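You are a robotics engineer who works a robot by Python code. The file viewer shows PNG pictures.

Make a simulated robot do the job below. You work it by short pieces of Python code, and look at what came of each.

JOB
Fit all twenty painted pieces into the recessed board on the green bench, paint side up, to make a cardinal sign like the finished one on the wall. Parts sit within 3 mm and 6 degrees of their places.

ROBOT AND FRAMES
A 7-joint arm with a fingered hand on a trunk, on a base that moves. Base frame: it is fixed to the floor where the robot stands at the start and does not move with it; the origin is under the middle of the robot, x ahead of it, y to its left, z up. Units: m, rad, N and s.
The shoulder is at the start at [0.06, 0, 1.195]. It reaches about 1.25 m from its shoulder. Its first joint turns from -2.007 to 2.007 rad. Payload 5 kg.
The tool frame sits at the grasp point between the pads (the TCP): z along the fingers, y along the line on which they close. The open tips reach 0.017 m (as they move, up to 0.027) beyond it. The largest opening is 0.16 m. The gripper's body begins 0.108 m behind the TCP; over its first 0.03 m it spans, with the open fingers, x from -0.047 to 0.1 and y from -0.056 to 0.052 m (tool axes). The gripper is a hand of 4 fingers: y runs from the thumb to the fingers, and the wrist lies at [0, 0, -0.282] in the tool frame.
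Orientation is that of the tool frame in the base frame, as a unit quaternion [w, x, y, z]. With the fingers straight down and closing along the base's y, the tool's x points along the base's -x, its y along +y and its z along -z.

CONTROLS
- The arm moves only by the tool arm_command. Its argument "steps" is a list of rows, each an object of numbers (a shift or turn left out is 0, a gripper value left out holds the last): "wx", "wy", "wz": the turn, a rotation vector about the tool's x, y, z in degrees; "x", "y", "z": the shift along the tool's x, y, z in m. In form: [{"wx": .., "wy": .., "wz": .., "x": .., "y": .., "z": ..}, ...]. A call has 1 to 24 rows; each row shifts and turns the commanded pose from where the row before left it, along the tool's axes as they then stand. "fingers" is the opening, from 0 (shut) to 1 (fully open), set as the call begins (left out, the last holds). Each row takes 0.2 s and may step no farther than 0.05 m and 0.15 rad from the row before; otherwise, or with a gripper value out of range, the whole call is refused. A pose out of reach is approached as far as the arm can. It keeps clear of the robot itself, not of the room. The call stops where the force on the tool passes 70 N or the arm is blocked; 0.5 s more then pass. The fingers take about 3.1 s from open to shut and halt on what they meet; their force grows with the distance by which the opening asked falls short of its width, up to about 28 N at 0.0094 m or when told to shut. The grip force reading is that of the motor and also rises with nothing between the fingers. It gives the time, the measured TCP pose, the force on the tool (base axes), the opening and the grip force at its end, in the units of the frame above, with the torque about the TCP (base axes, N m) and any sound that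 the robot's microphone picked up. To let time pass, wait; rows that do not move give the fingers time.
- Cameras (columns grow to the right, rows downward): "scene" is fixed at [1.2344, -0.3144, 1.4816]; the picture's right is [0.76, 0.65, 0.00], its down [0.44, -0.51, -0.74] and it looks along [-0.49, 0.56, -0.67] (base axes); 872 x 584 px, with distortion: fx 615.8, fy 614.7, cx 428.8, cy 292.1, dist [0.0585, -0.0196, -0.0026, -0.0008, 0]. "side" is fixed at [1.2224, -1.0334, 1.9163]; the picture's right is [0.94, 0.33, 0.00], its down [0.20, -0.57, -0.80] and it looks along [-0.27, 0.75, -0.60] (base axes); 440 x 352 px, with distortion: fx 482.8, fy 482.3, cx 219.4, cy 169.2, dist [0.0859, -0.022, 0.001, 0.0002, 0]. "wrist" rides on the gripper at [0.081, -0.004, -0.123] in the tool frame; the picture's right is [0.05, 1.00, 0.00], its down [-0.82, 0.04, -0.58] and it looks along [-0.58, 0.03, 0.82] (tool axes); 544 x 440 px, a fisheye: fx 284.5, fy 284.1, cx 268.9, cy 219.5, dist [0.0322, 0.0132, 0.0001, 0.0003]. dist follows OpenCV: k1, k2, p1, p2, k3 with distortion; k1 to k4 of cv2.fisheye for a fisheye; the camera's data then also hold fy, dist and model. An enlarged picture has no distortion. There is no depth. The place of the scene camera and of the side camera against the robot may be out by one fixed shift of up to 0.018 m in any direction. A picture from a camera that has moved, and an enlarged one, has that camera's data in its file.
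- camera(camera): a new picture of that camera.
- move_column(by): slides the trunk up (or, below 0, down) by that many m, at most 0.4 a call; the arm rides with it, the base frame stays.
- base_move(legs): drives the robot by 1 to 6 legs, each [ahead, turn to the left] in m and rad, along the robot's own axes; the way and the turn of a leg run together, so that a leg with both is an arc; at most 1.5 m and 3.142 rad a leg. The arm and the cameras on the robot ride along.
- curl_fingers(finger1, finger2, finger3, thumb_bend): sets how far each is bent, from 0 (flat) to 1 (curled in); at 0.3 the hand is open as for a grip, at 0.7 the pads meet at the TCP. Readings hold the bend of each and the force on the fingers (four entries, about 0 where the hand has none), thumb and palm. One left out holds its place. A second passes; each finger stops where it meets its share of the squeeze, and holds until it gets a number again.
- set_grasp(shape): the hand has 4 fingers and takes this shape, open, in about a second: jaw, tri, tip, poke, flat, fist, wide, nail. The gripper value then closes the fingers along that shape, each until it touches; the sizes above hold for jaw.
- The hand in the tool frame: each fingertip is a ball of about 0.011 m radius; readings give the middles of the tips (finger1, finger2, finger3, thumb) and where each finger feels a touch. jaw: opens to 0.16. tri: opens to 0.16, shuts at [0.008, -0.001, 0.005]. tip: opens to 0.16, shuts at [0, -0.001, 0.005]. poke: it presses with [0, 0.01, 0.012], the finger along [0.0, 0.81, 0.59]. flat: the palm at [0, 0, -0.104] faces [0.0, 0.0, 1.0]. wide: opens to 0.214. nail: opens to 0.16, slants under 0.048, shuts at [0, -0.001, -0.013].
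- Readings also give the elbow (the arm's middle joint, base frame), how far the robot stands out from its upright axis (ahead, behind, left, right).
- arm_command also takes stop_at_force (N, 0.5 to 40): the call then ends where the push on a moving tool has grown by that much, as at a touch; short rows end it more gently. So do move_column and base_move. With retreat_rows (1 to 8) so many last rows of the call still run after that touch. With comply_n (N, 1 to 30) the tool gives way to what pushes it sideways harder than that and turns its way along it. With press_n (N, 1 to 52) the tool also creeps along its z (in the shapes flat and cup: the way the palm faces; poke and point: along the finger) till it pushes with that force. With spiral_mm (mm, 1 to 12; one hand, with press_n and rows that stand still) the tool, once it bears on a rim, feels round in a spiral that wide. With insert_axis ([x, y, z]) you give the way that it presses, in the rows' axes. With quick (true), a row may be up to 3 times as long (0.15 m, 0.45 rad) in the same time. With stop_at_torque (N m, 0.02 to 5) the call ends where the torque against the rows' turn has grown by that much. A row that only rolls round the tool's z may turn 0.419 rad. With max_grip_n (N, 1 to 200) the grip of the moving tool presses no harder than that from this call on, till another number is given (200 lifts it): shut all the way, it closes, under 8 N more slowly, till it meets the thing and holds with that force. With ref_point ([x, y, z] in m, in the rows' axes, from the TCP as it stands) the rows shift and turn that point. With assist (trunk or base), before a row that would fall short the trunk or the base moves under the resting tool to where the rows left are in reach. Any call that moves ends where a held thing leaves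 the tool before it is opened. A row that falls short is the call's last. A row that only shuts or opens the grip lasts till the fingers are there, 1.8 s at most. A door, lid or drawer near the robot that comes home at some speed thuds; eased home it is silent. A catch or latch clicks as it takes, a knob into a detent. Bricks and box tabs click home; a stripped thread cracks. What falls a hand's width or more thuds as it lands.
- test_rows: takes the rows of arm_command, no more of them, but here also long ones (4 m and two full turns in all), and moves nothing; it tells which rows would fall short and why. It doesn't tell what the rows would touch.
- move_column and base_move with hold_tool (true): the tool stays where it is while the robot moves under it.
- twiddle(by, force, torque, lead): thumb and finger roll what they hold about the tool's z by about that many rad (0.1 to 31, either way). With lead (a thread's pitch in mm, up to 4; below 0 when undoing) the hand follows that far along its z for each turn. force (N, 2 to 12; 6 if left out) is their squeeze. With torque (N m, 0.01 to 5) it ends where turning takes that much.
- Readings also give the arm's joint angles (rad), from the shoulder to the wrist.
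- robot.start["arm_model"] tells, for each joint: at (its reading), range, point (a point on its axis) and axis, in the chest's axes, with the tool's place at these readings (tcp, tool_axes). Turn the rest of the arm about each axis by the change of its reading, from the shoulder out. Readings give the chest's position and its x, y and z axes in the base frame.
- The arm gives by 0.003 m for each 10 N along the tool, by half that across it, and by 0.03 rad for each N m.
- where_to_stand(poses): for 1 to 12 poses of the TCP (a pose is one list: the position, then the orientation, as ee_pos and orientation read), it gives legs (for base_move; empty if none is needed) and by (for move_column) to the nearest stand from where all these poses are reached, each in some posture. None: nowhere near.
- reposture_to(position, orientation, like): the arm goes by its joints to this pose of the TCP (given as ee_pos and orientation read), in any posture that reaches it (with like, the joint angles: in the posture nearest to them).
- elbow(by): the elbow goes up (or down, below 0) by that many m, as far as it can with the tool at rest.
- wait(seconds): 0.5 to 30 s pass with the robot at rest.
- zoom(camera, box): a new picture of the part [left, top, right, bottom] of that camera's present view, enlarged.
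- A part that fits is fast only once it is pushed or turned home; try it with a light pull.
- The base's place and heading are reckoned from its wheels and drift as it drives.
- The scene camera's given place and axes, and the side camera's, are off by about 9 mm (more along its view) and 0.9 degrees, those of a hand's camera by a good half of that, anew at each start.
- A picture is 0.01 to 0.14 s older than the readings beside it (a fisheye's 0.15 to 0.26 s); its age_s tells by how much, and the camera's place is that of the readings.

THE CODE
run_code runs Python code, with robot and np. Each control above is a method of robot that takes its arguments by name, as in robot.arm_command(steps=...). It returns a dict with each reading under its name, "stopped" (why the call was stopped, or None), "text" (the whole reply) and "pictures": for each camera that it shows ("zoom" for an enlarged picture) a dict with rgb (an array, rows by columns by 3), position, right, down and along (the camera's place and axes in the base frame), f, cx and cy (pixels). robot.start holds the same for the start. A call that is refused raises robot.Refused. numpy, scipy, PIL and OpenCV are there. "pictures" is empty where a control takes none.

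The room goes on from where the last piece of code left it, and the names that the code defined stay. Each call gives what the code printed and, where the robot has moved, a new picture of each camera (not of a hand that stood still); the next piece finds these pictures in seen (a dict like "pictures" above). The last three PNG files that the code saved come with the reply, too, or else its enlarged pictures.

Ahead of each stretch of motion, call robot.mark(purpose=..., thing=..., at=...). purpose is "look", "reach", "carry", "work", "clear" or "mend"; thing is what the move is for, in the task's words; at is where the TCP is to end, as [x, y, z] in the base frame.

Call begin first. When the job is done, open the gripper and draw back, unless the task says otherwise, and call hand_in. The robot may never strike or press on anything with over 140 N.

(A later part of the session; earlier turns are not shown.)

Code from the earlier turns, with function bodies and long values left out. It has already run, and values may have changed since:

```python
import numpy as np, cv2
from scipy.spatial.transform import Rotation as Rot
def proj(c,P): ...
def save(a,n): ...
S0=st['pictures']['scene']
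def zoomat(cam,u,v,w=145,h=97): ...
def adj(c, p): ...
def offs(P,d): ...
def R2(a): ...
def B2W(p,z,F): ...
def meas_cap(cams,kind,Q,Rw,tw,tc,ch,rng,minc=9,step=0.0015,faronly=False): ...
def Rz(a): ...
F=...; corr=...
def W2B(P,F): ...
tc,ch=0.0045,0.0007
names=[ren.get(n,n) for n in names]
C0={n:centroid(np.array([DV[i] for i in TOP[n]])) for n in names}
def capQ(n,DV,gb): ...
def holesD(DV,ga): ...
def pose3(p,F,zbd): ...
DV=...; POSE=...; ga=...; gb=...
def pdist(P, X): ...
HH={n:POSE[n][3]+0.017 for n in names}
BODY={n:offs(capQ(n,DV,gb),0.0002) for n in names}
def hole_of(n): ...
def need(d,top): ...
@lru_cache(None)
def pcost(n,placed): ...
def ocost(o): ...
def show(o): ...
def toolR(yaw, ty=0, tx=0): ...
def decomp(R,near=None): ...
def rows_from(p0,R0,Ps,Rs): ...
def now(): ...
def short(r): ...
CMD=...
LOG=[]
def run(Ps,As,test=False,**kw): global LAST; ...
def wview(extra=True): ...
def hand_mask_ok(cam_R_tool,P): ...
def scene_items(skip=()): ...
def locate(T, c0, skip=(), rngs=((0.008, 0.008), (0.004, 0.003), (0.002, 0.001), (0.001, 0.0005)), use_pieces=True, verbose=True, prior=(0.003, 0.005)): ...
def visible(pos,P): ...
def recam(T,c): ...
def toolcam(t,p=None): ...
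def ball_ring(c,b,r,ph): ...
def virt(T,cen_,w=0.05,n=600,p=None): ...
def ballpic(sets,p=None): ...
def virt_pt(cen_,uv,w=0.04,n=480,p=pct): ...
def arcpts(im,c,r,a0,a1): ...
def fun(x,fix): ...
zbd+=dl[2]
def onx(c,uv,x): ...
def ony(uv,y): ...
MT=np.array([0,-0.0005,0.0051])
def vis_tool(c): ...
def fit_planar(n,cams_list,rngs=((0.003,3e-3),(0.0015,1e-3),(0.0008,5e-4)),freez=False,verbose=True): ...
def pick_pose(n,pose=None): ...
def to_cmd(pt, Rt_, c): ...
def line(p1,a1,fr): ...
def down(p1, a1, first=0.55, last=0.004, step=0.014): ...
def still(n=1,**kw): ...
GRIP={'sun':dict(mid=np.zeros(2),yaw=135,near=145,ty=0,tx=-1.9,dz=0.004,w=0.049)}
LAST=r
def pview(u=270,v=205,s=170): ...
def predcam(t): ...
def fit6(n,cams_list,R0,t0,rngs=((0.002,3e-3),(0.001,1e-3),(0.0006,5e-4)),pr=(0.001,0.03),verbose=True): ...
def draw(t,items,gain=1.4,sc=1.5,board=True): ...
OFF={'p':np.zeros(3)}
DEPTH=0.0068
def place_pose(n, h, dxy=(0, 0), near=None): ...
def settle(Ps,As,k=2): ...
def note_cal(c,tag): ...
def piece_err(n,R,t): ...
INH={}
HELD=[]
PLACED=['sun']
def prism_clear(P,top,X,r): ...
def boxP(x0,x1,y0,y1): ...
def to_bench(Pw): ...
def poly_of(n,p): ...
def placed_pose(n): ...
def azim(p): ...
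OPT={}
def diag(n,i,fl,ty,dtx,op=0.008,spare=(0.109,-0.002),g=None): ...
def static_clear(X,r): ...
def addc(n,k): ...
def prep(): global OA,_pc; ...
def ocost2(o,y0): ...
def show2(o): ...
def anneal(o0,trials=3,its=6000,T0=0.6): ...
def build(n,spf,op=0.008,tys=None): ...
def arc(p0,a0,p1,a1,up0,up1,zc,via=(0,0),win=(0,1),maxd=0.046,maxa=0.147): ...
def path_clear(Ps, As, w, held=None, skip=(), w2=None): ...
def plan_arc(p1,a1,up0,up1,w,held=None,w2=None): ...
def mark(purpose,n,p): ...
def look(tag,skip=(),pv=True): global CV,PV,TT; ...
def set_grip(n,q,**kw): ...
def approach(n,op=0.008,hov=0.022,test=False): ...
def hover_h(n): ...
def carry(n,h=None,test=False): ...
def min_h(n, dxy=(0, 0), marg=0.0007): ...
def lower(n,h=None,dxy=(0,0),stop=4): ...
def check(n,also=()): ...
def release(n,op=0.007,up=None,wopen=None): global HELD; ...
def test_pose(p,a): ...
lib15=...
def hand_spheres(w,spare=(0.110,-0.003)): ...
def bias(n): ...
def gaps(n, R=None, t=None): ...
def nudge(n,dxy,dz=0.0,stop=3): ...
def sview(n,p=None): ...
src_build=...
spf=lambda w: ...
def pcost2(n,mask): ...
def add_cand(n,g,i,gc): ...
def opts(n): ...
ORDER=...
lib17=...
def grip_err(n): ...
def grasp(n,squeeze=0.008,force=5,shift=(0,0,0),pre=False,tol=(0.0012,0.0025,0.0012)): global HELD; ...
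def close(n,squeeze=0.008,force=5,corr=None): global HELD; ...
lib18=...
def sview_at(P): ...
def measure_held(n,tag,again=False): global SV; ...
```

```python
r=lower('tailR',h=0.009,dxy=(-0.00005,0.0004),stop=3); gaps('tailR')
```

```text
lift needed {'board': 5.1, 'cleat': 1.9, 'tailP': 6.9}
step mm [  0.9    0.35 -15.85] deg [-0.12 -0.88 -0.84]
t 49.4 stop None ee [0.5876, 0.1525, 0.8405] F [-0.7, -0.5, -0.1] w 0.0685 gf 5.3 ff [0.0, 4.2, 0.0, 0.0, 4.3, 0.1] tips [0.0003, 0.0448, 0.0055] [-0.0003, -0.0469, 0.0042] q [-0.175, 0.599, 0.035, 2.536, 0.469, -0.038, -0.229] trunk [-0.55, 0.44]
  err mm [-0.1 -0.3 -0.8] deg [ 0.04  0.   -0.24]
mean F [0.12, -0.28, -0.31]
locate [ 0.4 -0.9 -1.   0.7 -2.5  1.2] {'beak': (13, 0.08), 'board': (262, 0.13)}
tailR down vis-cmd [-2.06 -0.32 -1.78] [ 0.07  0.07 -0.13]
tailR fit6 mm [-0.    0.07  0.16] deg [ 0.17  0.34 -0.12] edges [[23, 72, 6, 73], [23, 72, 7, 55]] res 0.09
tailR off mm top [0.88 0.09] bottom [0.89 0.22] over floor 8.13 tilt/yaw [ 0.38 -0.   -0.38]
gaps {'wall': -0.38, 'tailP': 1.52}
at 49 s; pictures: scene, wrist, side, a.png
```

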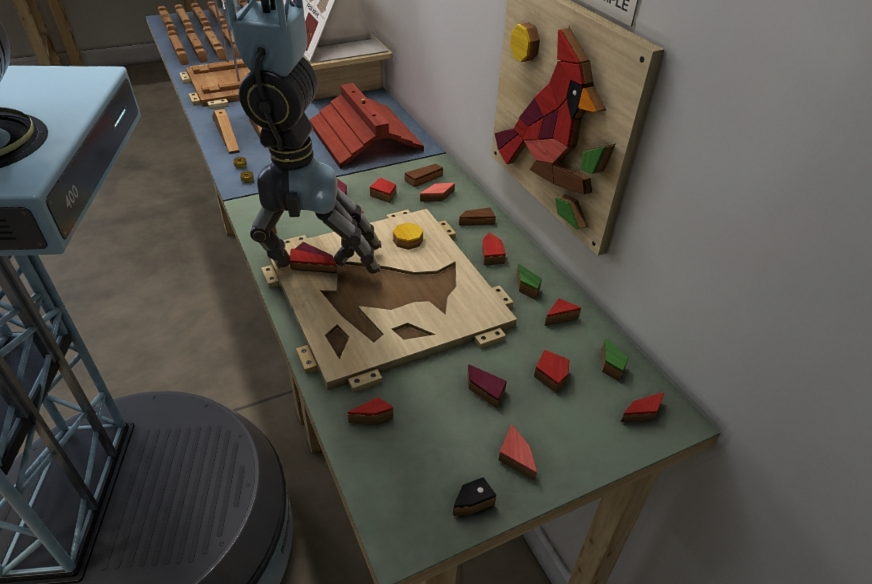

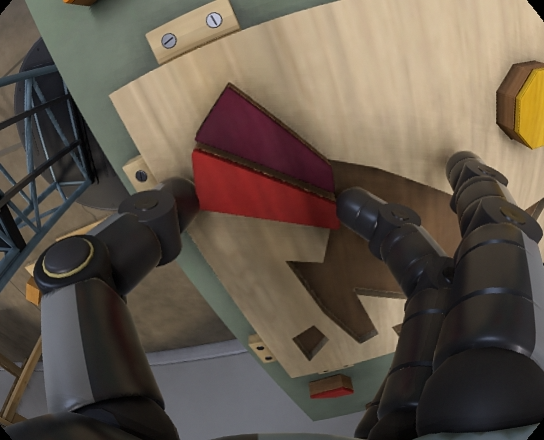

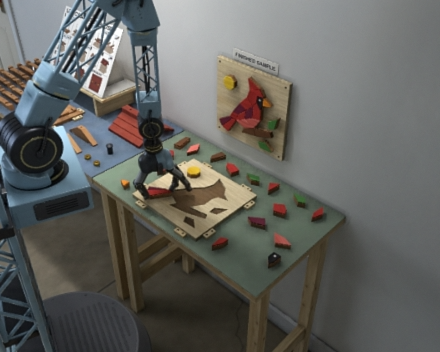

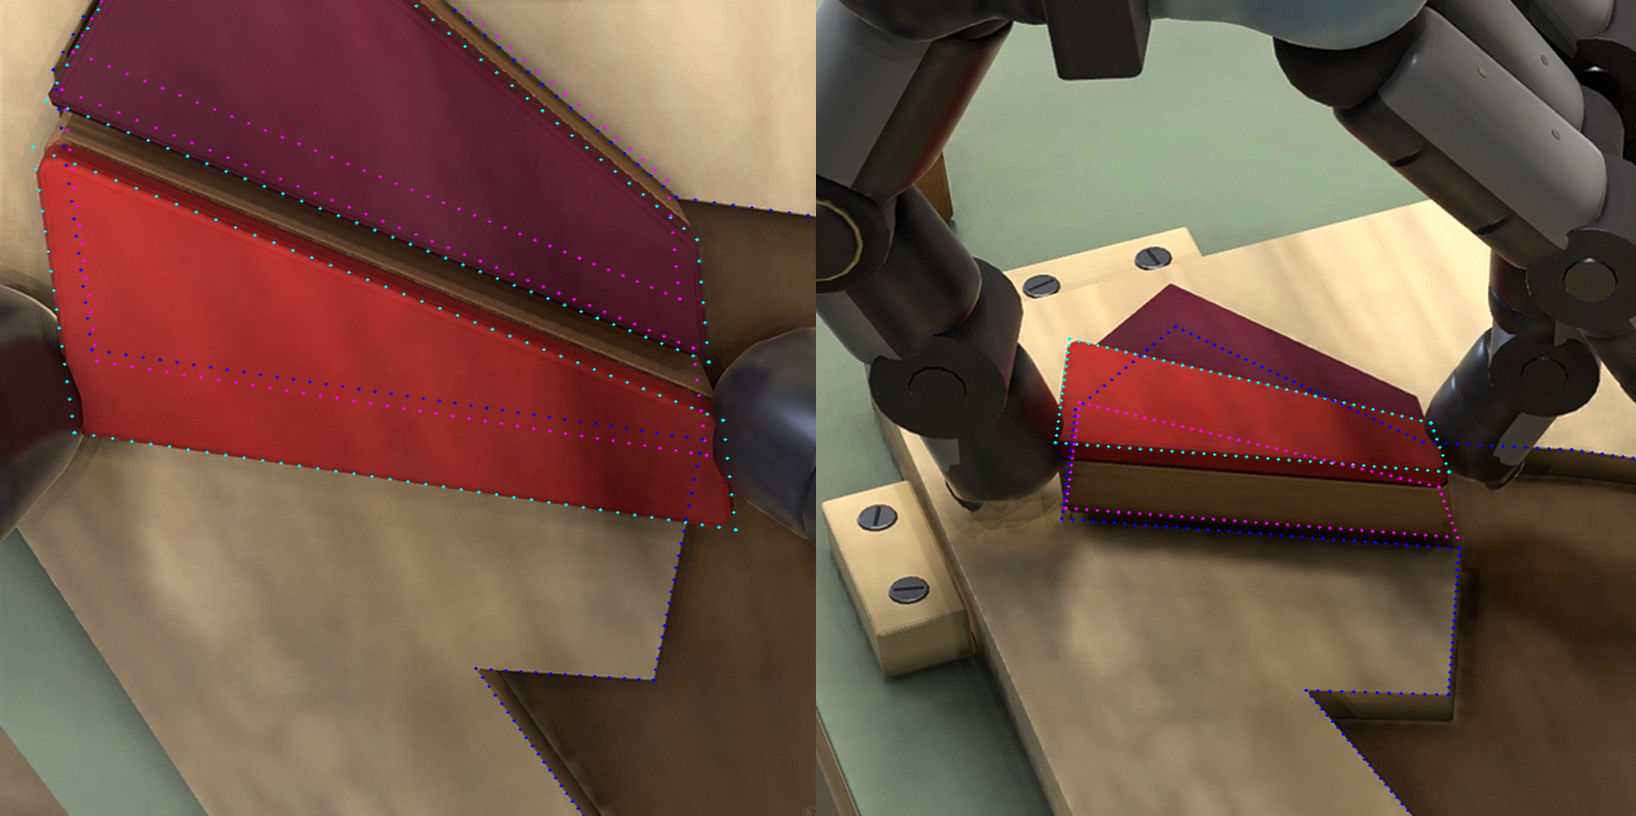

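```python
lib19=r'''
def foot(n):
    pv,Rv=vis_tool(CV); R=Rv@INH[n][0]; b=pv+Rv@INH[n][1]-R[:,2]*HH[n]
    return W2B(b,F)-C0[n],b[2]-zbd+DEPTH,np.degrees(Rot.from_matrix(Rz(-F[2])@R).as_rotvec())
def step(n,dxy,h,gain=1.0,dyaw=0,stop=3,meas=True):
    e,h0,rv=foot(n); d=(np.array(dxy)-e)*gain; p1=CMD['p']+np.r_[R2(F[2])@d,h-h0]; print('step mm',(d*1000).round(2),round((h-h0)*1000,2))
    dz=h0-h; a1=CMD['a']+[dyaw,0,0]
    Ps,As=down(p1,a1,first=min(0.9,0.002/dz),last=0.0015,step=0.004) if dz>0.002 else line(p1,a1,[0.5,1])
    r=run(*settle(Ps,As),stop_at_force=stop); print('mean F',r.get('mean force'),r.get('touch'))
    if meas: measure_held(n,'down'); gaps(n)
    return r
'''
open('lib.py','a').write(lib19); exec(lib19)
r=step('tailR',(0.0002,0.0001),0.004,dyaw=0.25)
```

```text
step mm [-0.69 -0.12] -4.13
STOPPED t: 50.7
ee_pos: [0.5859, 0.1514, 0.8389]
orientation: [0.004, 0.396, 0.918, 0.02]
ft_force: [-0.3, 0.6, -0.1]
mean force: [0.49, 0.24, 1.03]
wrist_torque: [-0.01, -0.01, 0.05]
grip_width: 0.0684
gripper_force: 5.1
shape: tip
bend: [0.22, 0.53, 0.23, 0.53]
finger forces: [0.2, 4.5, 0.0, 0.0, 5.1, 0.1]
fingertips: [[0.031, 0.1002, 0.0024], [0.0003, 0.0448, 0.0055], [-0.0299, 0.0997, 0.0013], [-0.0003, -0.0469, 0.0042]]
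touch: [-, [-0.0019, 0.0366, 0.0057], -, [0.0001, -0.0376, 0.0051]]
joint angles: [-0.171, 0.609, 0.04, 2.534, 0.468, -0.047, -0.227]
elbow: [0.5667, 0.1026, 1.5788]
joints allow a turn about the tool's z of: [4.363, -4.712]
trunk travel left (down, up): [-0.55, 0.44]
robot x, y, heading: [0.3439, -0.2074, 0.797]
stands out: [0.542, 0.31, 0.35, 0.35]
chest position: [0.3433, -0.2069, 1.1946]
chest axes: [[0.7009, 0.7133, -0.0001], [-0.7133, 0.7009, -0.0001], [0.0, 0.0001, 1.0]]
stopped in row 4: the force on the tool changed by as much as was asked; the commanded pose now lies on the row's line, as far along as the tool got
t 50.7 stop stopped in row 4: the force on the tool changed by as much as was asked; the commanded pose now lies on the row's line, as far along as the tool got ee [0.5859, 0.1514, 0.8389] F [-0.3, 0.6, -0.1] w 0.0684 gf 5.1 ff [0.2, 4.5, 0.0, 0.0, 5.1, 0.1] tips [0.0003, 0.0448, 0.0055] [-0.0003, -0.0469, 0.0042] q [-0.171, 0.609, 0.04, 2.534, 0.468, -0.047, -0.227] trunk [-0.55, 0.44]
  err mm [0. 0. 0.] deg [0. 0. 0.]
mean F [0.49, 0.24, 1.03] [None, [-0.0019, 0.0366, 0.0057], None, [0.0001, -0.0376, 0.0051]]
locate [ 1.2  1.3 -0.7 -0.5  2.6 -0.2] {'beak': (13, 0.1), 'board': (244, 0.14)}
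tailR down vis-cmd [-1.17  0.9  -2.63] [-0.01 -0.08  0.13]
tailR fit6 mm [0.   0.14 0.3 ] deg [ 0.27  0.64 -0.22] edges [[23, 72, 5, 73], [23, 71, 7, 57]] res 0.09
tailR off mm top [ 0.18 -0.39] bottom [ 0.07 -0.26] over floor 4.85 tilt/yaw [ 0.42  0.35 -0.39]
gaps {'wall': 0.06, 'tailP': 1.25}
at 51 s; pictures: scene, wrist, side, a.png
```

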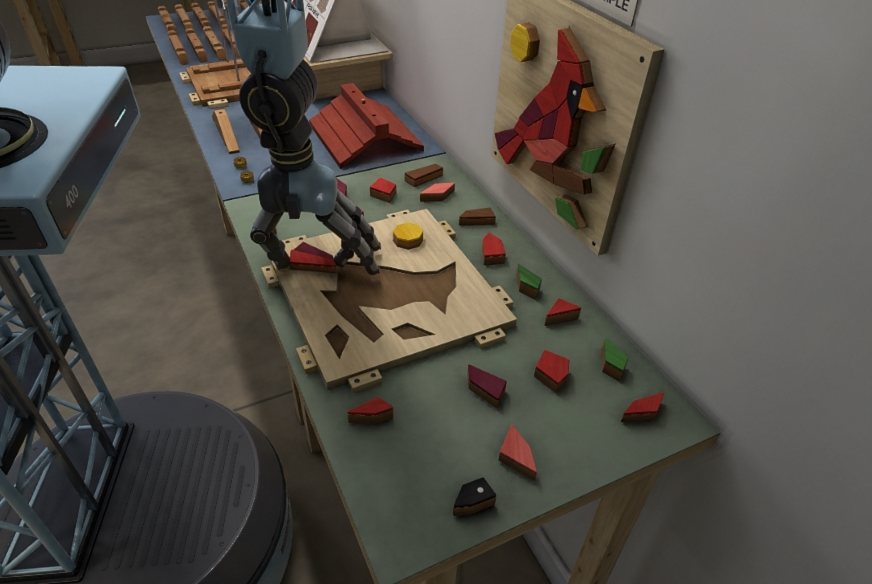

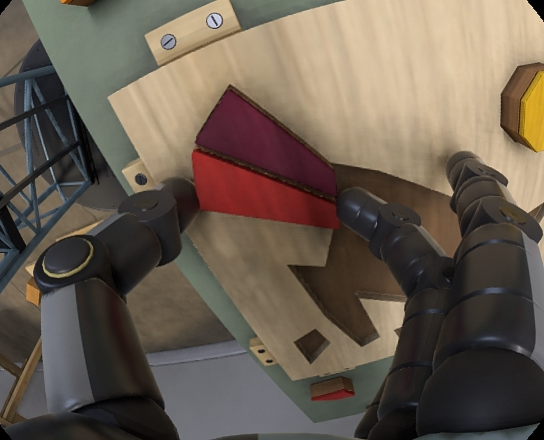

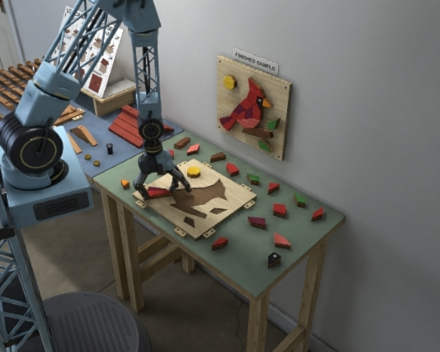

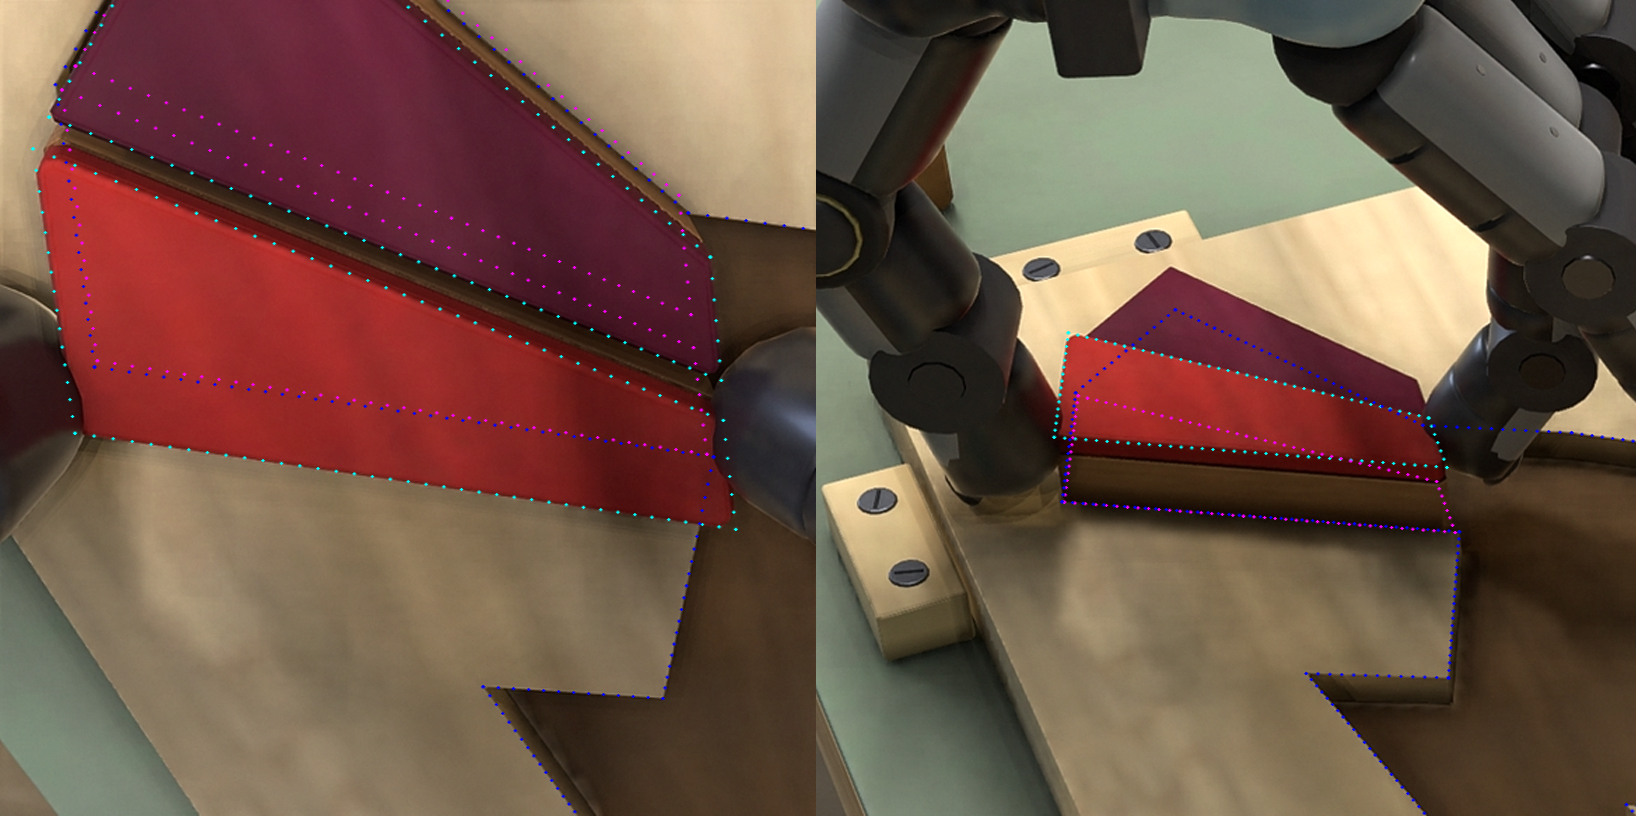

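```python
print([(l[2]['t'],l[2]['bend'][0],l[2]['bend'][2],l[2]['gripper_force']) for l in LOG])
CMD['a']=LOG[-2][1]+[0.25,0,0]; CMD['p']=LOG[-2][0]+np.r_[R2(F[2])@np.array([-0.00069,-0.00012]),-0.0035]
def run(Ps,As,test=False,**kw):
    global LAST
    rows=rows_from(CMD['p'],toolR(*CMD['a']),Ps,[toolR(*a) for a in As])
    if test: 
        t=robot.test_rows(steps=rows[:24])['text']; print(len(rows),t.split('fingertips')[0]); return t.startswith('every')
    i=0
    while i<len(rows):
        n=len(rows)-i; n=n if n<=24 else min(24,(n+1)//2); e0=np.array(LAST['ee_pos'])-CMD['p']
        r=robot.arm_command(steps=rows[i:i+n],**kw); LAST=r; kw.pop('fingers',None)
        if r['stopped']:
            P=np.vstack([CMD['p'],Ps[i:i+n]]); A=np.vstack([CMD['a'],As[i:i+n]]); t=np.linspace(0,n,40*n+1); ii=np.arange(n+1)
            P=np.stack([np.interp(t,ii,P[:,k]) for k in range(3)],1); A=np.stack([np.interp(t,ii,A[:,k]) for k in range(3)],1)
            j=np.argmin(np.linalg.norm(P-(np.array(r['ee_pos'])-0.5*e0),axis=1)); CMD['p']=P[j]; CMD['a']=A[j]; print('STOPPED',r['stopped'],r.get('touch')); break
        i+=n; CMD['p']=np.array(Ps[i-1]); CMD['a']=np.array(As[i-1])
    LOG.append((CMD['p'].copy(),CMD['a'].copy(),{k:v for k,v in r.items() if k!='pictures'}))
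    print('t',r['t'],'F',r['ft_force'],'w',r['grip_width'],'ff',r['finger forces'],'bend',r['bend'],'q',r['joint angles'],'err',((np.array(r['ee_pos'])-CMD['p'])*1000).round(1),'trunk',r['trunk travel left (down, up)'][0])
    if 'short' in r['text'] or 'sound' in r['text']: print(r['text'])
    return r
def check(n,also=()):
    R0,t0=pose3(placed_pose(n),F,zbd); cams=[recam([PV]+TT,CV),[sview_at(t0)]]
    Rp,tp=fit6(n,cams,R0,t0,rngs=((0.003,3e-3),(0.0015,1e-3),(0.0008,5e-4)),pr=(0.002,0.03),verbose=True); piece_err(n,Rp,tp)
    POSE[n]=np.r_[W2B(tp,F),Rot.from_matrix(Rz(-F[2])@Rp).as_rotvec()[2],HH[n]-DEPTH]; POSE[n]=fit_planar(n,cams,rngs=((0.0007,5e-4),),verbose=False); POSE[n][3]=HH[n]-DEPTH
    print(n,'seated at',((POSE[n][:2]-C0[n])*1000).round(2),round(np.degrees(POSE[n][2]),2))
    it=[(m,*pose3(POSE[m],F,zbd)) for m in PLACED if np.linalg.norm(C0[m]-C0[n])<0.07]
    a=draw(recam([PV],CV)[0],it,sc=1.5); b=draw(cams[1][0],it[-1:],sc=1.4)[:816,200:1020]; save(np.hstack([a[:len(b)],b]),'a.png')
release('tailR',op=0.005)
```

```text
[(11.5, 0.05, 0.05, 0.0), (13.0, 0.01, 0.01, 0.1), (14.7, 0.13, 0.13, 6.1), (19.1, 0.11, 0.15, 5.7), (20.4, 0.11, 0.15, 6.4), (21.9, 0.02, 0.05, 0.0), (23.0, 0.02, 0.01, 0.1), (25.6, 0.02, 0.02, 0.0), (27.0, 0.02, 0.03, 0.0), (28.3, 0.13, 0.13, 5.2), (30.6, 0.19, 0.18, 5.9), (31.6, 0.19, 0.18, 5.7), (32.7, 0.19, 0.18, 5.9), (33.6, 0.19, 0.18, 6.0), (36.0, 0.02, 0.02, 0.0), (39.5, 0.02, 0.02, 0.0), (41.0, 0.02, 0.02, 0.0), (42.5, 0.16, 0.17, 5.1), (47.8, 0.22, 0.23, 4.4), (49.4, 0.22, 0.23, 5.3), (50.7, 0.22, 0.23, 5.1)]
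t 52.9 F [-0.2, -0.5, -0.2] w 0.0781 ff [0.0, 0.0, 0.1, 0.0, 0.0, 0.0] bend [0.01, 0.51, 0.03, 0.5] q [-0.22, 0.539, -0.014, 2.545, 0.469, 0.019, -0.223] err [ 0.7 -1.3  1.4] trunk -0.55
locate [-0.7 -1.6  1.   2.2 -2.6 -3.7] {'beak': (20, 0.16), 'board': (404, 0.13)}
tailR up vis-cmd [-1.73 -0.67 -1.59] [-0.21  0.01 -0.19]
tailR fit6 mm [ 0.55 -0.54  0.16] deg [ 7.63  3.63 -0.21] edges [[27, 72, 10, 72], [26, 28, 10, 73]] res 0.22
tailR off mm top [ 0.72 -0.27] bottom [-1.36  1.51] over floor 0.36 tilt/yaw [ 5.49  6.43 -0.21]
tailR seated at [ 0.57 -0.21] 0.32
at 53 s; pictures: scene, wrist, side, a.png
```

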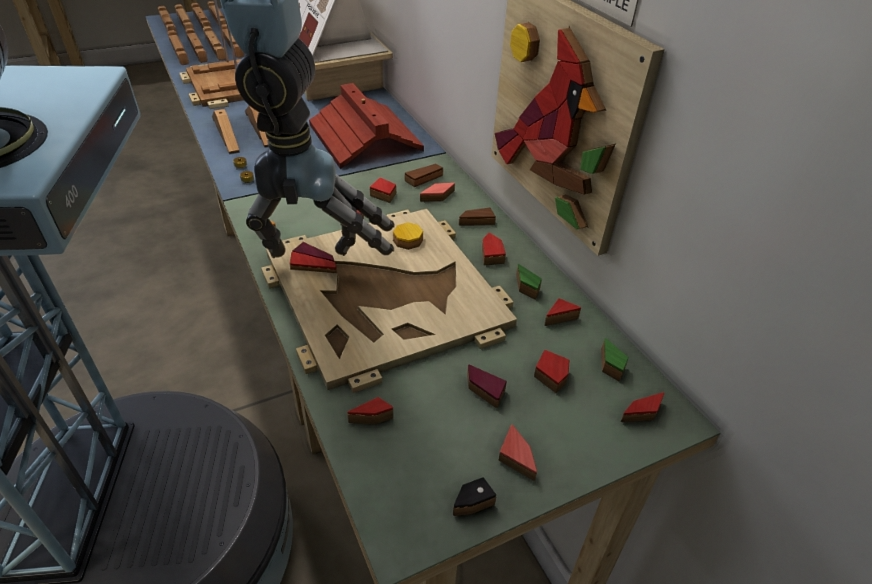

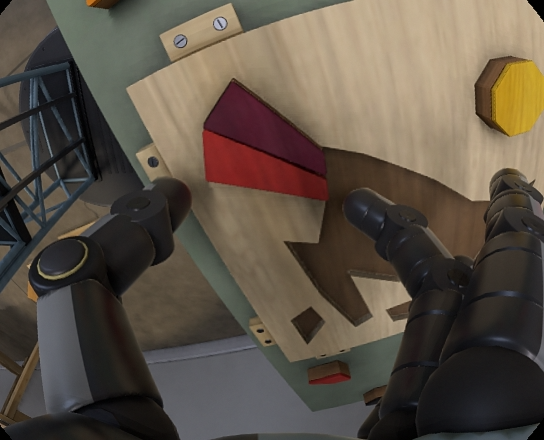

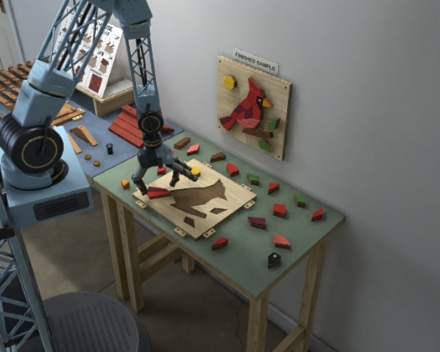

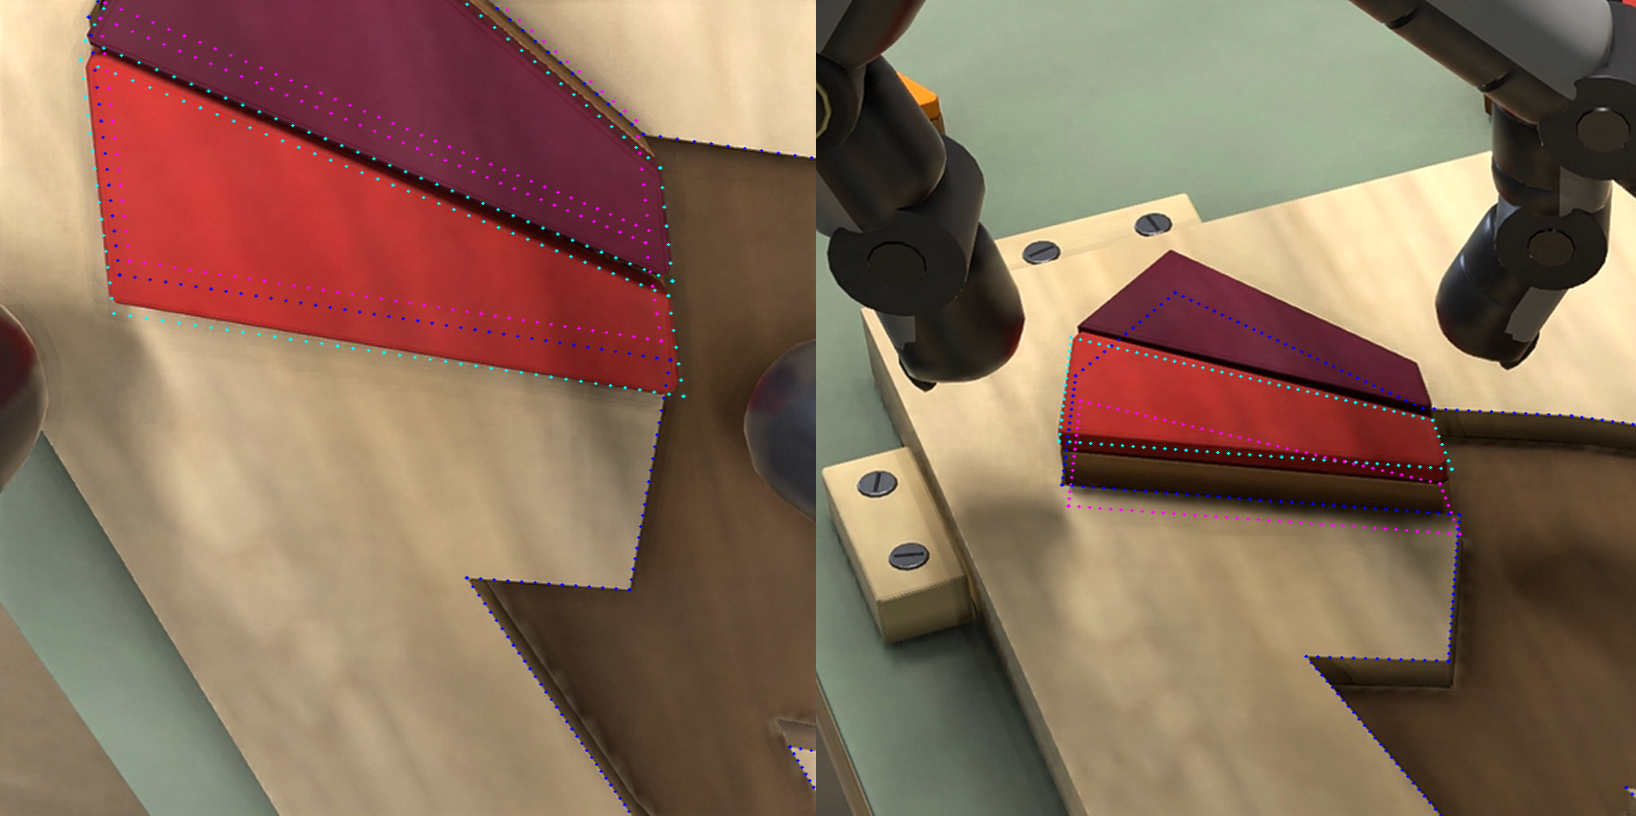

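```python
lib20=r'''
def occluded(pos,P,me):
    bad=np.zeros(len(P),bool)
    if len(P)==0: return bad
    for m in PLACED:
        if m==me or np.linalg.norm(W2B(P.mean(0),F)-POSE[m][:2])>0.13: continue
        Q=offs(poly_of(m,POSE[m]),0.0001); zt=zbd+POSE[m][3]+0.0005
        for f in (0.0,0.25,0.5,0.75,1.0):
            z=P[:,2]+f*(zt-P[:,2]); X=P+(pos-P)*((z-P[:,2])/(pos[2]-P[:,2]))[:,None]; bad|=(pdist(Q,W2B(X,F))[0]<0)&(P[:,2]<zt)&(f>0)
    return bad
_meas_cap0=globals().get('_meas_cap0') or meas_cap
def meas_cap(cams,kind,Q,Rw,tw,tc,ch,rng,**kw):
    E,K,r,P=_meas_cap0(cams,kind,Q,Rw,tw,tc,ch,rng,**kw)
    me=min(PLACED,key=lambda m:np.linalg.norm(W2B(tw,F)-POSE[m][:2])) if PLACED else None
    if me and np.linalg.norm(W2B(tw,F)-POSE[me][:2])>0.008: me=None
    k=~occluded(cams[0]['position'],P,me); return E[k],K[k],r[k],P[k]
def check(n,cams=None,pic=True):
    R0,t0=pose3(placed_pose(n),F,zbd); cams=cams or [recam([PV]+TT,CV),[sview_at(t0)]]
    Rp,tp=fit6(n,cams,R0,t0,rngs=((0.002,2e-3),(0.0012,1e-3),(0.0007,5e-4)),pr=(0.002,0.02),verbose=True); piece_err(n,Rp,tp)
    POSE[n]=np.r_[W2B(tp,F),Rot.from_matrix(Rz(-F[2])@Rp).as_rotvec()[2],HH[n]-DEPTH]; POSE[n]=fit_planar(n,cams,rngs=((0.0007,5e-4),),verbose=False); POSE[n][3]=HH[n]-DEPTH
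    print(n,'seated at',((POSE[n][:2]-C0[n])*1000).round(2),round(np.degrees(POSE[n][2]),2))
    if pic:
        it=[(m,*pose3(POSE[m],F,zbd)) for m in PLACED if np.linalg.norm(C0[m]-C0[n])<0.07 and m!=n]+[(n,*pose3(POSE[n],F,zbd))]
        a=draw(recam([PV],CV)[0],it,sc=1.5,foot=False); b=draw(cams[-1][0],it,sc=1.4,foot=False)[:816,200:1020]; save(np.hstack([a[:len(b)],b]),'a.png')
    return cams
def draw(t,items,gain=1.4,sc=1.5,board=True,foot=True):
    im=cv2.resize(np.clip(t['rgb']*gain,0,255).astype(np.uint8),None,fx=sc,fy=sc,interpolation=cv2.INTER_CUBIC)
    def dots(P,col,step=0.003):
        for a,b in zip(P,np.roll(P,-1,0)):
            k=max(2,int(np.linalg.norm(b-a)/step)); X=a+np.linspace(0,1,k)[:,None]*(b-a)
            X=X[((X-t['position'])@t['along'])>0.02]
            for q in proj(t,X):
                if abs(q).max()<5000: cv2.circle(im,tuple(int(round(v)) for v in ((q+0.5)*sc-0.5)*8),8,col,-1,cv2.LINE_AA,3)
    for j,(n,Rw,tw) in enumerate(items):
        Q=capQ(n,DV,gb); dots(np.c_[Q,np.full(len(Q),-ch)]@Rw.T+tw,(0,255,255))
        if foot and j==0: dots(np.c_[BODY[n],np.full(len(Q),-HH[n]+0.0016)]@Rw.T+tw,(255,0,255))
    if board and foot:
        for P in holesD(DV,ga).values(): dots(B2W(P,zbd,F),(0,0,255))
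    return im
'''
open('lib.py','a').write(lib20); exec(lib20)
POSE['tailR']=placed_pose('tailR'); cams=check('tailR'); check('tailP',cams);
```

```text
tailR fit6 mm [-0.28  0.3   0.37] deg [ 0.77  0.37 -0.98] edges [[27, 72, 10, 0], [27, 72, 10, 73]] res 0.06
tailR off mm top [-0.38  0.16] bottom [-0.59  0.35] over floor 0.37 tilt/yaw [ 0.56  0.65 -0.98]
tailR seated at [-0.47  0.18] -1.04
tailP fit6 mm [ 0.06  0.2  -0.45] deg [3.62 1.2  0.2 ] edges [[25, 72, 10, 59], [25, 0, 10, 59]] res 0.16
tailP off mm top [-0.03  0.2 ] bottom [-0.89  1.14] over floor -0.41 tilt/yaw [2.82 2.57 0.2 ]
tailP seated at [-0.25  0.44] 0.2
at 53 s; pictures: a.png
```

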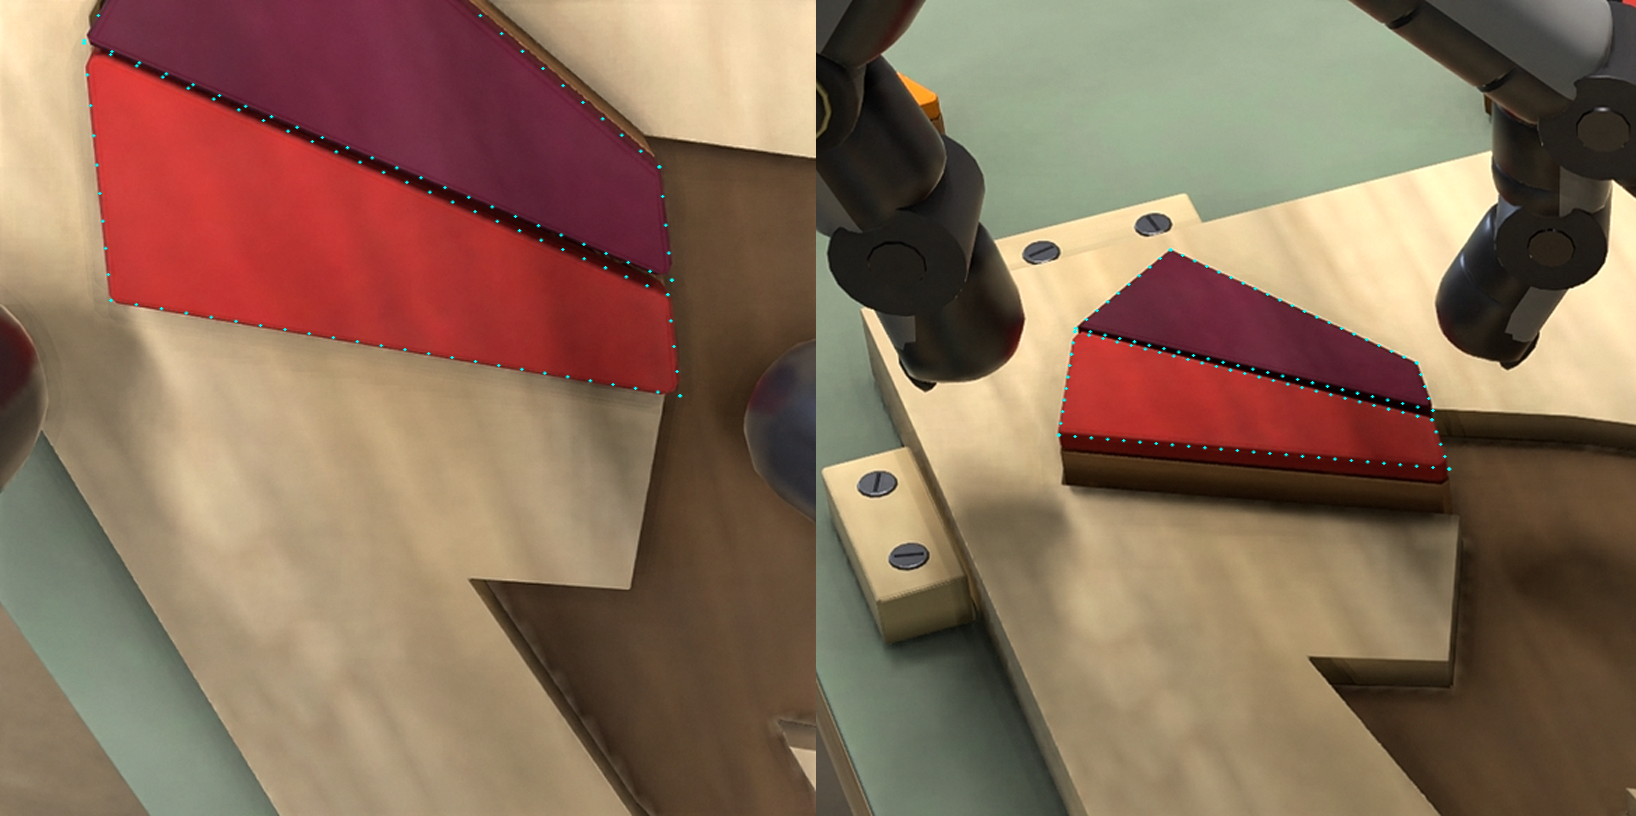

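```python
src_build=src_build.replace("Sq=np.vstack([hand_spheres(w,sp)","Sq=np.vstack([hand_spheres(w-0.002,(0.101,0.002))"); exec(src_build)
lib15=lib15.replace("spare=(0.110,-0.003)","spare=(0.102,0.002)"); exec(lib15); open('lib.py','a').write(lib15)
spf=lambda w:(0.108,-0.002)
rest=[n for n in names if n not in PLACED]
for n in rest: OPT[n]=build(n,spf)
print({n:len(OPT[n]) for n in rest})
prep(); o=[n for n in ORDER if n not in PLACED]; print(ocost2(o,CMD['a'][0])); _=show2(o)
ORDER=anneal(o,trials=6,its=25000,T0=0.5); PLAN=show2(ORDER)
```

```text
{'branchR': 54, 'belly2': 122, 'branchL': 18, 'breast': 9, 'leafD': 10, 'crest': 29, 'leafU': 28, 'wingR': 107, 'neck': 107, 'wingP1': 77, 'belly1': 90, 'mask': 60, 'head': 66, 'back': 81, 'wingP2': 55, 'rump': 43, 'beak': 6}
17.720507117229015
rump     c 0.71 drop  2.1 free 0.61 fa 11 w 30 com 0.1 m 11.1 pick  225 place  -20 ty 0 tx -2.6 clear pcs 33.4 stat 1.9 wall 167
branchL  c 1.30 drop  1.8 free 1.00 fa  7 w 25 com 2.9 m 19.9 pick  -16 place  -74 ty -35 tx -2.8 clear pcs 4.8 stat 1.0 wall 21
belly2   c 0.93 drop  2.9 free 0.61 fa 12 w 36 com 3.2 m  7.9 pick  154 place  240 ty 25 tx -2.3 clear pcs 10.5 stat 3.0 wall 13
beak     c 1.02 drop  0.0 free 1.00 fa 24 w 19 com 0.3 m 11.5 pick  273 place   82 ty 0 tx -3.3 clear pcs 79.3 stat 7.6 wall 310
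back     c 0.43 drop  2.0 free 1.00 fa  5 w 43 com 0.1 m 13.9 pick   42 place  236 ty 0 tx -2.1 clear pcs 26.2 stat 4.4 wall 47
leafU    c 1.39 drop  0.0 free 1.00 fa 22 w 32 com 1.0 m  7.5 pick  217 place  108 ty 8 tx -2.5 clear pcs 4.8 stat 8.4 wall 12
breast   c 0.83 drop  0.0 free 1.00 fa  2 w 65 com 0.2 m  0.0 pick  161 place   94 ty 12 tx -1.6 clear pcs 20.9 stat 6.5 wall 12
belly1   c 0.41 drop  1.4 free 0.22 fa 14 w 33 com 0.5 m  9.2 pick  -73 place  -48 ty 0 tx -2.4 clear pcs 9.8 stat 4.3 wall 152
branchR  c 0.49 drop  2.0 free 0.61 fa  5 w 26 com 0.3 m 32.8 pick    9 place  -76 ty -12 tx -2.8 clear pcs 99.6 stat 3.1 wall 20
wingP1   c 0.32 drop  4.7 free 0.22 fa  6 w 29 com 0.2 m 20.4 pick  -62 place  -42 ty 0 tx -2.6 clear pcs 29.3 stat 4.9 wall 134
wingP2   c 1.77 drop 16.2 free 0.06 fa  8 w 33 com 0.8 m  6.9 pick   59 place  124 ty 0 tx -2.5 clear pcs 90.8 stat 5.9 wall 117
leafD    c 1.51 drop  2.1 free 1.00 fa 13 w 34 com 3.9 m  4.6 pick  232 place   40 ty 20 tx -5.4 clear pcs 16.8 stat 0.9 wall 14
crest    c 0.85 drop  0.0 free 1.00 fa 20 w 23 com 0.3 m 11.5 pick   12 place   84 ty -25 tx -2.9 clear pcs 24.9 stat 7.9 wall 19
wingR    c 1.60 drop 16.4 free 0.00 fa  8 w 23 com 0.7 m 10.0 pick  167 place  124 ty 0 tx -3.0 clear pcs 31.2 stat 4.4 wall 12
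head     c 1.03 drop  0.0 free 0.61 fa 20 w 26 com 3.7 m  3.6 pick  133 place   50 ty 0 tx -2.8 clear pcs 12.5 stat 7.0 wall 254
neck     c 0.37 drop  2.1 free 0.08 fa  9 w 42 com 0.6 m  9.5 pick   46 place  -10 ty 8 tx -2.1 clear pcs 112.2 stat 6.5 wall 39
mask     c 1.41 drop 17.6 free 0.00 fa  0 w 27 com 1.0 m  9.5 pick   -3 place   -4 ty 0 tx -2.7 clear pcs 201.6 stat 6.5 wall 200
[17.65, 17.65, 17.65, 17.65, 17.65, 17.66]
rump     c 0.71 drop  2.1 free 0.61 fa 11 w 30 com 0.1 m 11.1 pick  225 place  -20 ty 0 tx -2.6 clear pcs 33.4 stat 1.9 wall 167
branchL  c 1.30 drop  1.8 free 1.00 fa  7 w 25 com 2.9 m 19.9 pick  -16 place  -74 ty -35 tx -2.8 clear pcs 4.8 stat 1.0 wall 21
belly2   c 0.93 drop  2.9 free 0.61 fa 12 w 36 com 3.2 m  7.9 pick  154 place  240 ty 25 tx -2.3 clear pcs 10.5 stat 3.0 wall 13
beak     c 1.02 drop  0.0 free 1.00 fa 24 w 19 com 0.3 m 11.5 pick  273 place   82 ty 0 tx -3.3 clear pcs 79.3 stat 7.6 wall 310
back     c 0.43 drop  2.0 free 1.00 fa  5 w 43 com 0.1 m 13.9 pick   42 place  236 ty 0 tx -2.1 clear pcs 26.2 stat 4.4 wall 47
leafU    c 1.39 drop  0.0 free 1.00 fa 22 w 32 com 1.0 m  7.5 pick  217 place  108 ty 8 tx -2.5 clear pcs 4.8 stat 8.4 wall 12
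breast   c 0.83 drop  0.0 free 1.00 fa  2 w 65 com 0.2 m  0.0 pick  161 place   94 ty 12 tx -1.6 clear pcs 20.9 stat 6.5 wall 12
belly1   c 0.41 drop  1.4 free 0.22 fa 14 w 33 com 0.5 m  9.2 pick  -73 place  -48 ty 0 tx -2.4 clear pcs 9.8 stat 4.3 wall 152
wingP1   c 0.21 drop  2.5 free 0.22 fa  6 w 29 com 0.2 m 20.4 pick  -62 place  -42 ty 0 tx -2.6 clear pcs 29.3 stat 4.9 wall 134
branchR  c 0.49 drop  2.0 free 0.61 fa  5 w 26 com 0.3 m 32.8 pick    9 place  -76 ty -12 tx -2.8 clear pcs 99.6 stat 3.1 wall 20
wingP2   c 1.77 drop 16.2 free 0.06 fa  8 w 33 com 0.8 m  6.9 pick   59 place  124 ty 0 tx -2.5 clear pcs 90.8 stat 5.9 wall 117
leafD    c 1.51 drop  2.1 free 1.00 fa 13 w 34 com 3.9 m  4.6 pick  232 place   40 ty 20 tx -5.4 clear pcs 16.8 stat 0.9 wall 14
crest    c 0.85 drop  0.0 free 1.00 fa 20 w 23 com 0.3 m 11.5 pick   12 place   84 ty -25 tx -2.9 clear pcs 24.9 stat 7.9 wall 19
wingR    c 1.60 drop 16.4 free 0.00 fa  8 w 23 com 0.7 m 10.0 pick  167 place  124 ty 0 tx -3.0 clear pcs 31.2 stat 4.4 wall 12
head     c 1.03 drop  0.0 free 0.61 fa 20 w 26 com 3.7 m  3.6 pick  133 place   50 ty 0 tx -2.8 clear pcs 12.5 stat 7.0 wall 254
neck     c 0.37 drop  2.1 free 0.08 fa  9 w 42 com 0.6 m  9.5 pick   46 place  -10 ty 8 tx -2.1 clear pcs 112.2 stat 6.5 wall 39
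mask     c 1.41 drop 17.6 free 0.00 fa  0 w 27 com 1.0 m  9.5 pick   -3 place   -4 ty 0 tx -2.7 clear pcs 201.6 stat 6.5 wall 200
at 53 s; pictures: none, as the robot has not moved
```

```python
set_grip('rump',PLAN['rump']); OFF['p']=np.array([-0.0015,-0.0003,-0.001])
if approach('rump',test=True): approach('rump')
```

```text
path rows 21 clear low 18.9 wall 167.5 ((0, 0), 0)
21 every row is in reach

path rows 21 clear low 18.9 wall 167.5 ((0, 0), 0)
t 57.5 F [-1.3, 0.3, 0.0] w 0.0365 ff [0.0, 0.0, 0.0, 0.0, 0.0, 0.0] bend [0.02, 0.61, 0.01, 0.61] q [-0.148, 0.695, 0.368, 2.241, -0.653, 0.333, -1.648] err [-2.3 -0.7  0.5] trunk -0.55
locate [-0.3  0.6  0.2  1.  -0.9 -0.5] {'back': (20, 0.58), 'wingP2': (49, 0.8), 'branchL': (15, 0.29), 'beak': (31, 0.09), 'board': (112, 0.28)}
rump hover vis-cmd [-1.67  0.43 -0.81] [-0.03  0.03  0.07]
rump moved mm [-0.04 -0.04  0.  ] deg -0.35 edges [[18, 15, 16, 16]] res 0.4
at 58 s; pictures: scene, wrist, side, a.png
```

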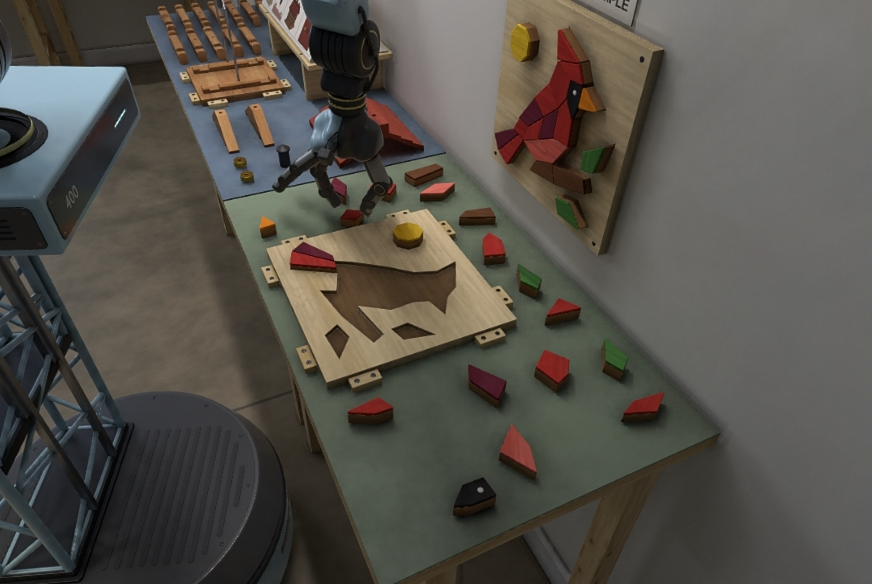

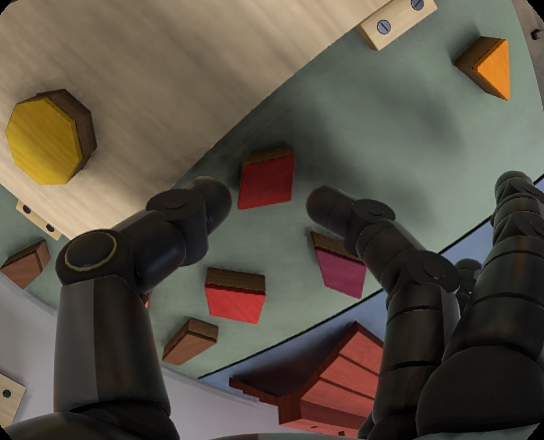

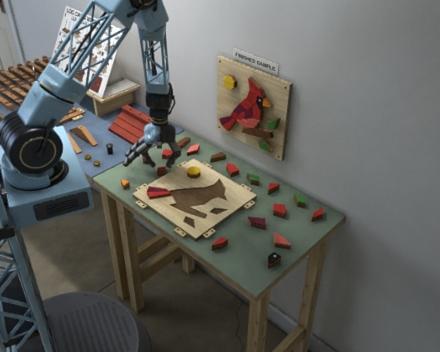

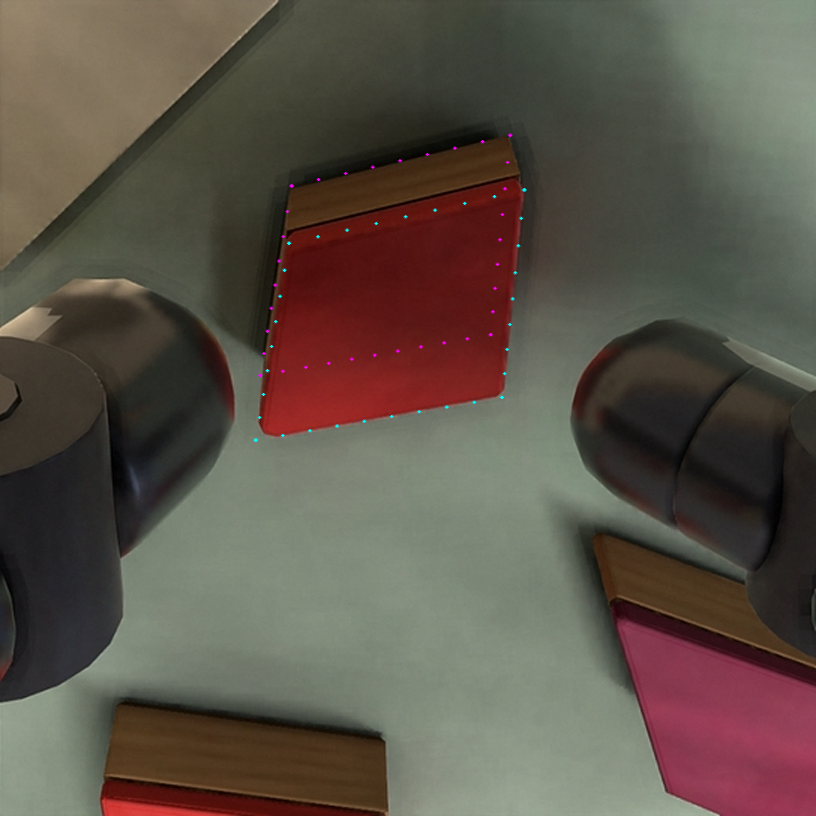

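```python
def ok_grip(n): 
    f=LAST['finger forces']; return HELD==[n] and f[1]>2.5 and f[4]>2.5 and abs(LAST['grip_width']-GRIP[n]['w'])<0.006
n='rump'
if grasp(n,shift=(0,0.0005,0)) and ok_grip(n):
    OFF['p']=np.array([-0.002,0,-0.001])
    if carry(n,test=True): carry(n); min_h(n); gaps(n); print(bias(n))
```

```text
step mm [ -0.3  -0.9 -22.2]
t 58.8 F [-0.5, 0.3, -0.5] w 0.0365 ff [0.0, 0.0, 0.0, 0.1, 0.0, 0.1] bend [0.02, 0.61, 0.01, 0.61] q [-0.188, 0.735, 0.319, 2.234, -0.682, 0.288, -1.62] err [-0.7 -0.9 -0.8] trunk -0.55
t 60.1 F [-0.8, 0.5, -0.3] w 0.0255 ff [0.0, 4.4, 0.0, 0.0, 4.5, 0.0] bend [0.14, 0.64, 0.13, 0.63] q [-0.188, 0.735, 0.319, 2.236, -0.682, 0.288, -1.618] err [-0.8 -1.2 -0.6] trunk -0.55
bend [0.14, 0.64, 0.13, 0.63] [[0.0301, 0.11, -0.0041], [0.0005, 0.023, 0.0068], [-0.0301, 0.111, -0.0034], [-0.0004, -0.0245, 0.0038]] [None, [-0.0008, 0.0144, 0.0057], None, [-0.0012, -0.0147, 0.0049]]
locate [-0.  -0.6 -0.7  3.1 -3.3  2.5] {'beak': (30, 0.08), 'wingP2': (41, 0.67), 'board': (70, 0.32)}
rump grip vis-cmd [-1.49  0.07 -1.43] [0.15 0.1  0.24]
rump moved mm [-1.01 -0.41 -0.01] deg 0.88 edges [[18, 9, 16, 7]] res 0.56
rump fit6 mm [-0.16  0.33 -0.47] deg [-0.05 -0.79  0.03] edges [[27, 14, 23, 9]] res 0.22
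balls in piece frame mm [[22.6, -5.7, -2.2], [-22.2, 10.3, -1.8]]
grip error mm (x side, y along pinch, z down) [ 0.82 -0.53  0.62] deg [-0.7   0.06  0.17]
path rows 33 clear low 18.5 wall 155.5 ((0, 0), 0)
33 every row is in reach

path rows 33 clear low 18.5 wall 155.5 ((0, 0), 0)
t 67.7 F [0.6, -0.5, 0.3] w 0.0251 ff [0.0, 4.2, 0.0, 0.1, 4.3, 0.0] bend [0.23, 0.64, 0.23, 0.64] q [-0.686, 0.663, -0.522, 2.391, 0.993, 0.312, 0.866] err [-1.2 -0.4 -1.4] trunk -0.55
locate [-1.  -1.3 -0.8  0.1 -1.  -3.8] {'board': (384, 0.2)}
rump over vis-cmd [-3.13 -1.1  -1.9 ] [-0.22 -0.05 -0.04]
rump fit6 mm [-1.93 -2.84 -2.87] deg [1.53 0.12 2.12] edges [[9, 20, 23, 15]] res 0.32
rump fit6 mm [ 0.   -0.    0.02] deg [0.05 0.14 0.01] edges [[9, 20, 23, 15], [0, 0, 0, 0]] res 0.26
rump off mm top [-1.19 -4.84] bottom [-1.48 -4.38] over floor 21.36 tilt/yaw [1.36 0.83 1.92]
lift needed {'board': 3.4}
gaps {'wall': -0.46, 'tailP': -4.78, 'tailR': -3.33}
[-1.14878752 -0.60851232]
at 68 s; pictures: scene, wrist, side, a.png
```

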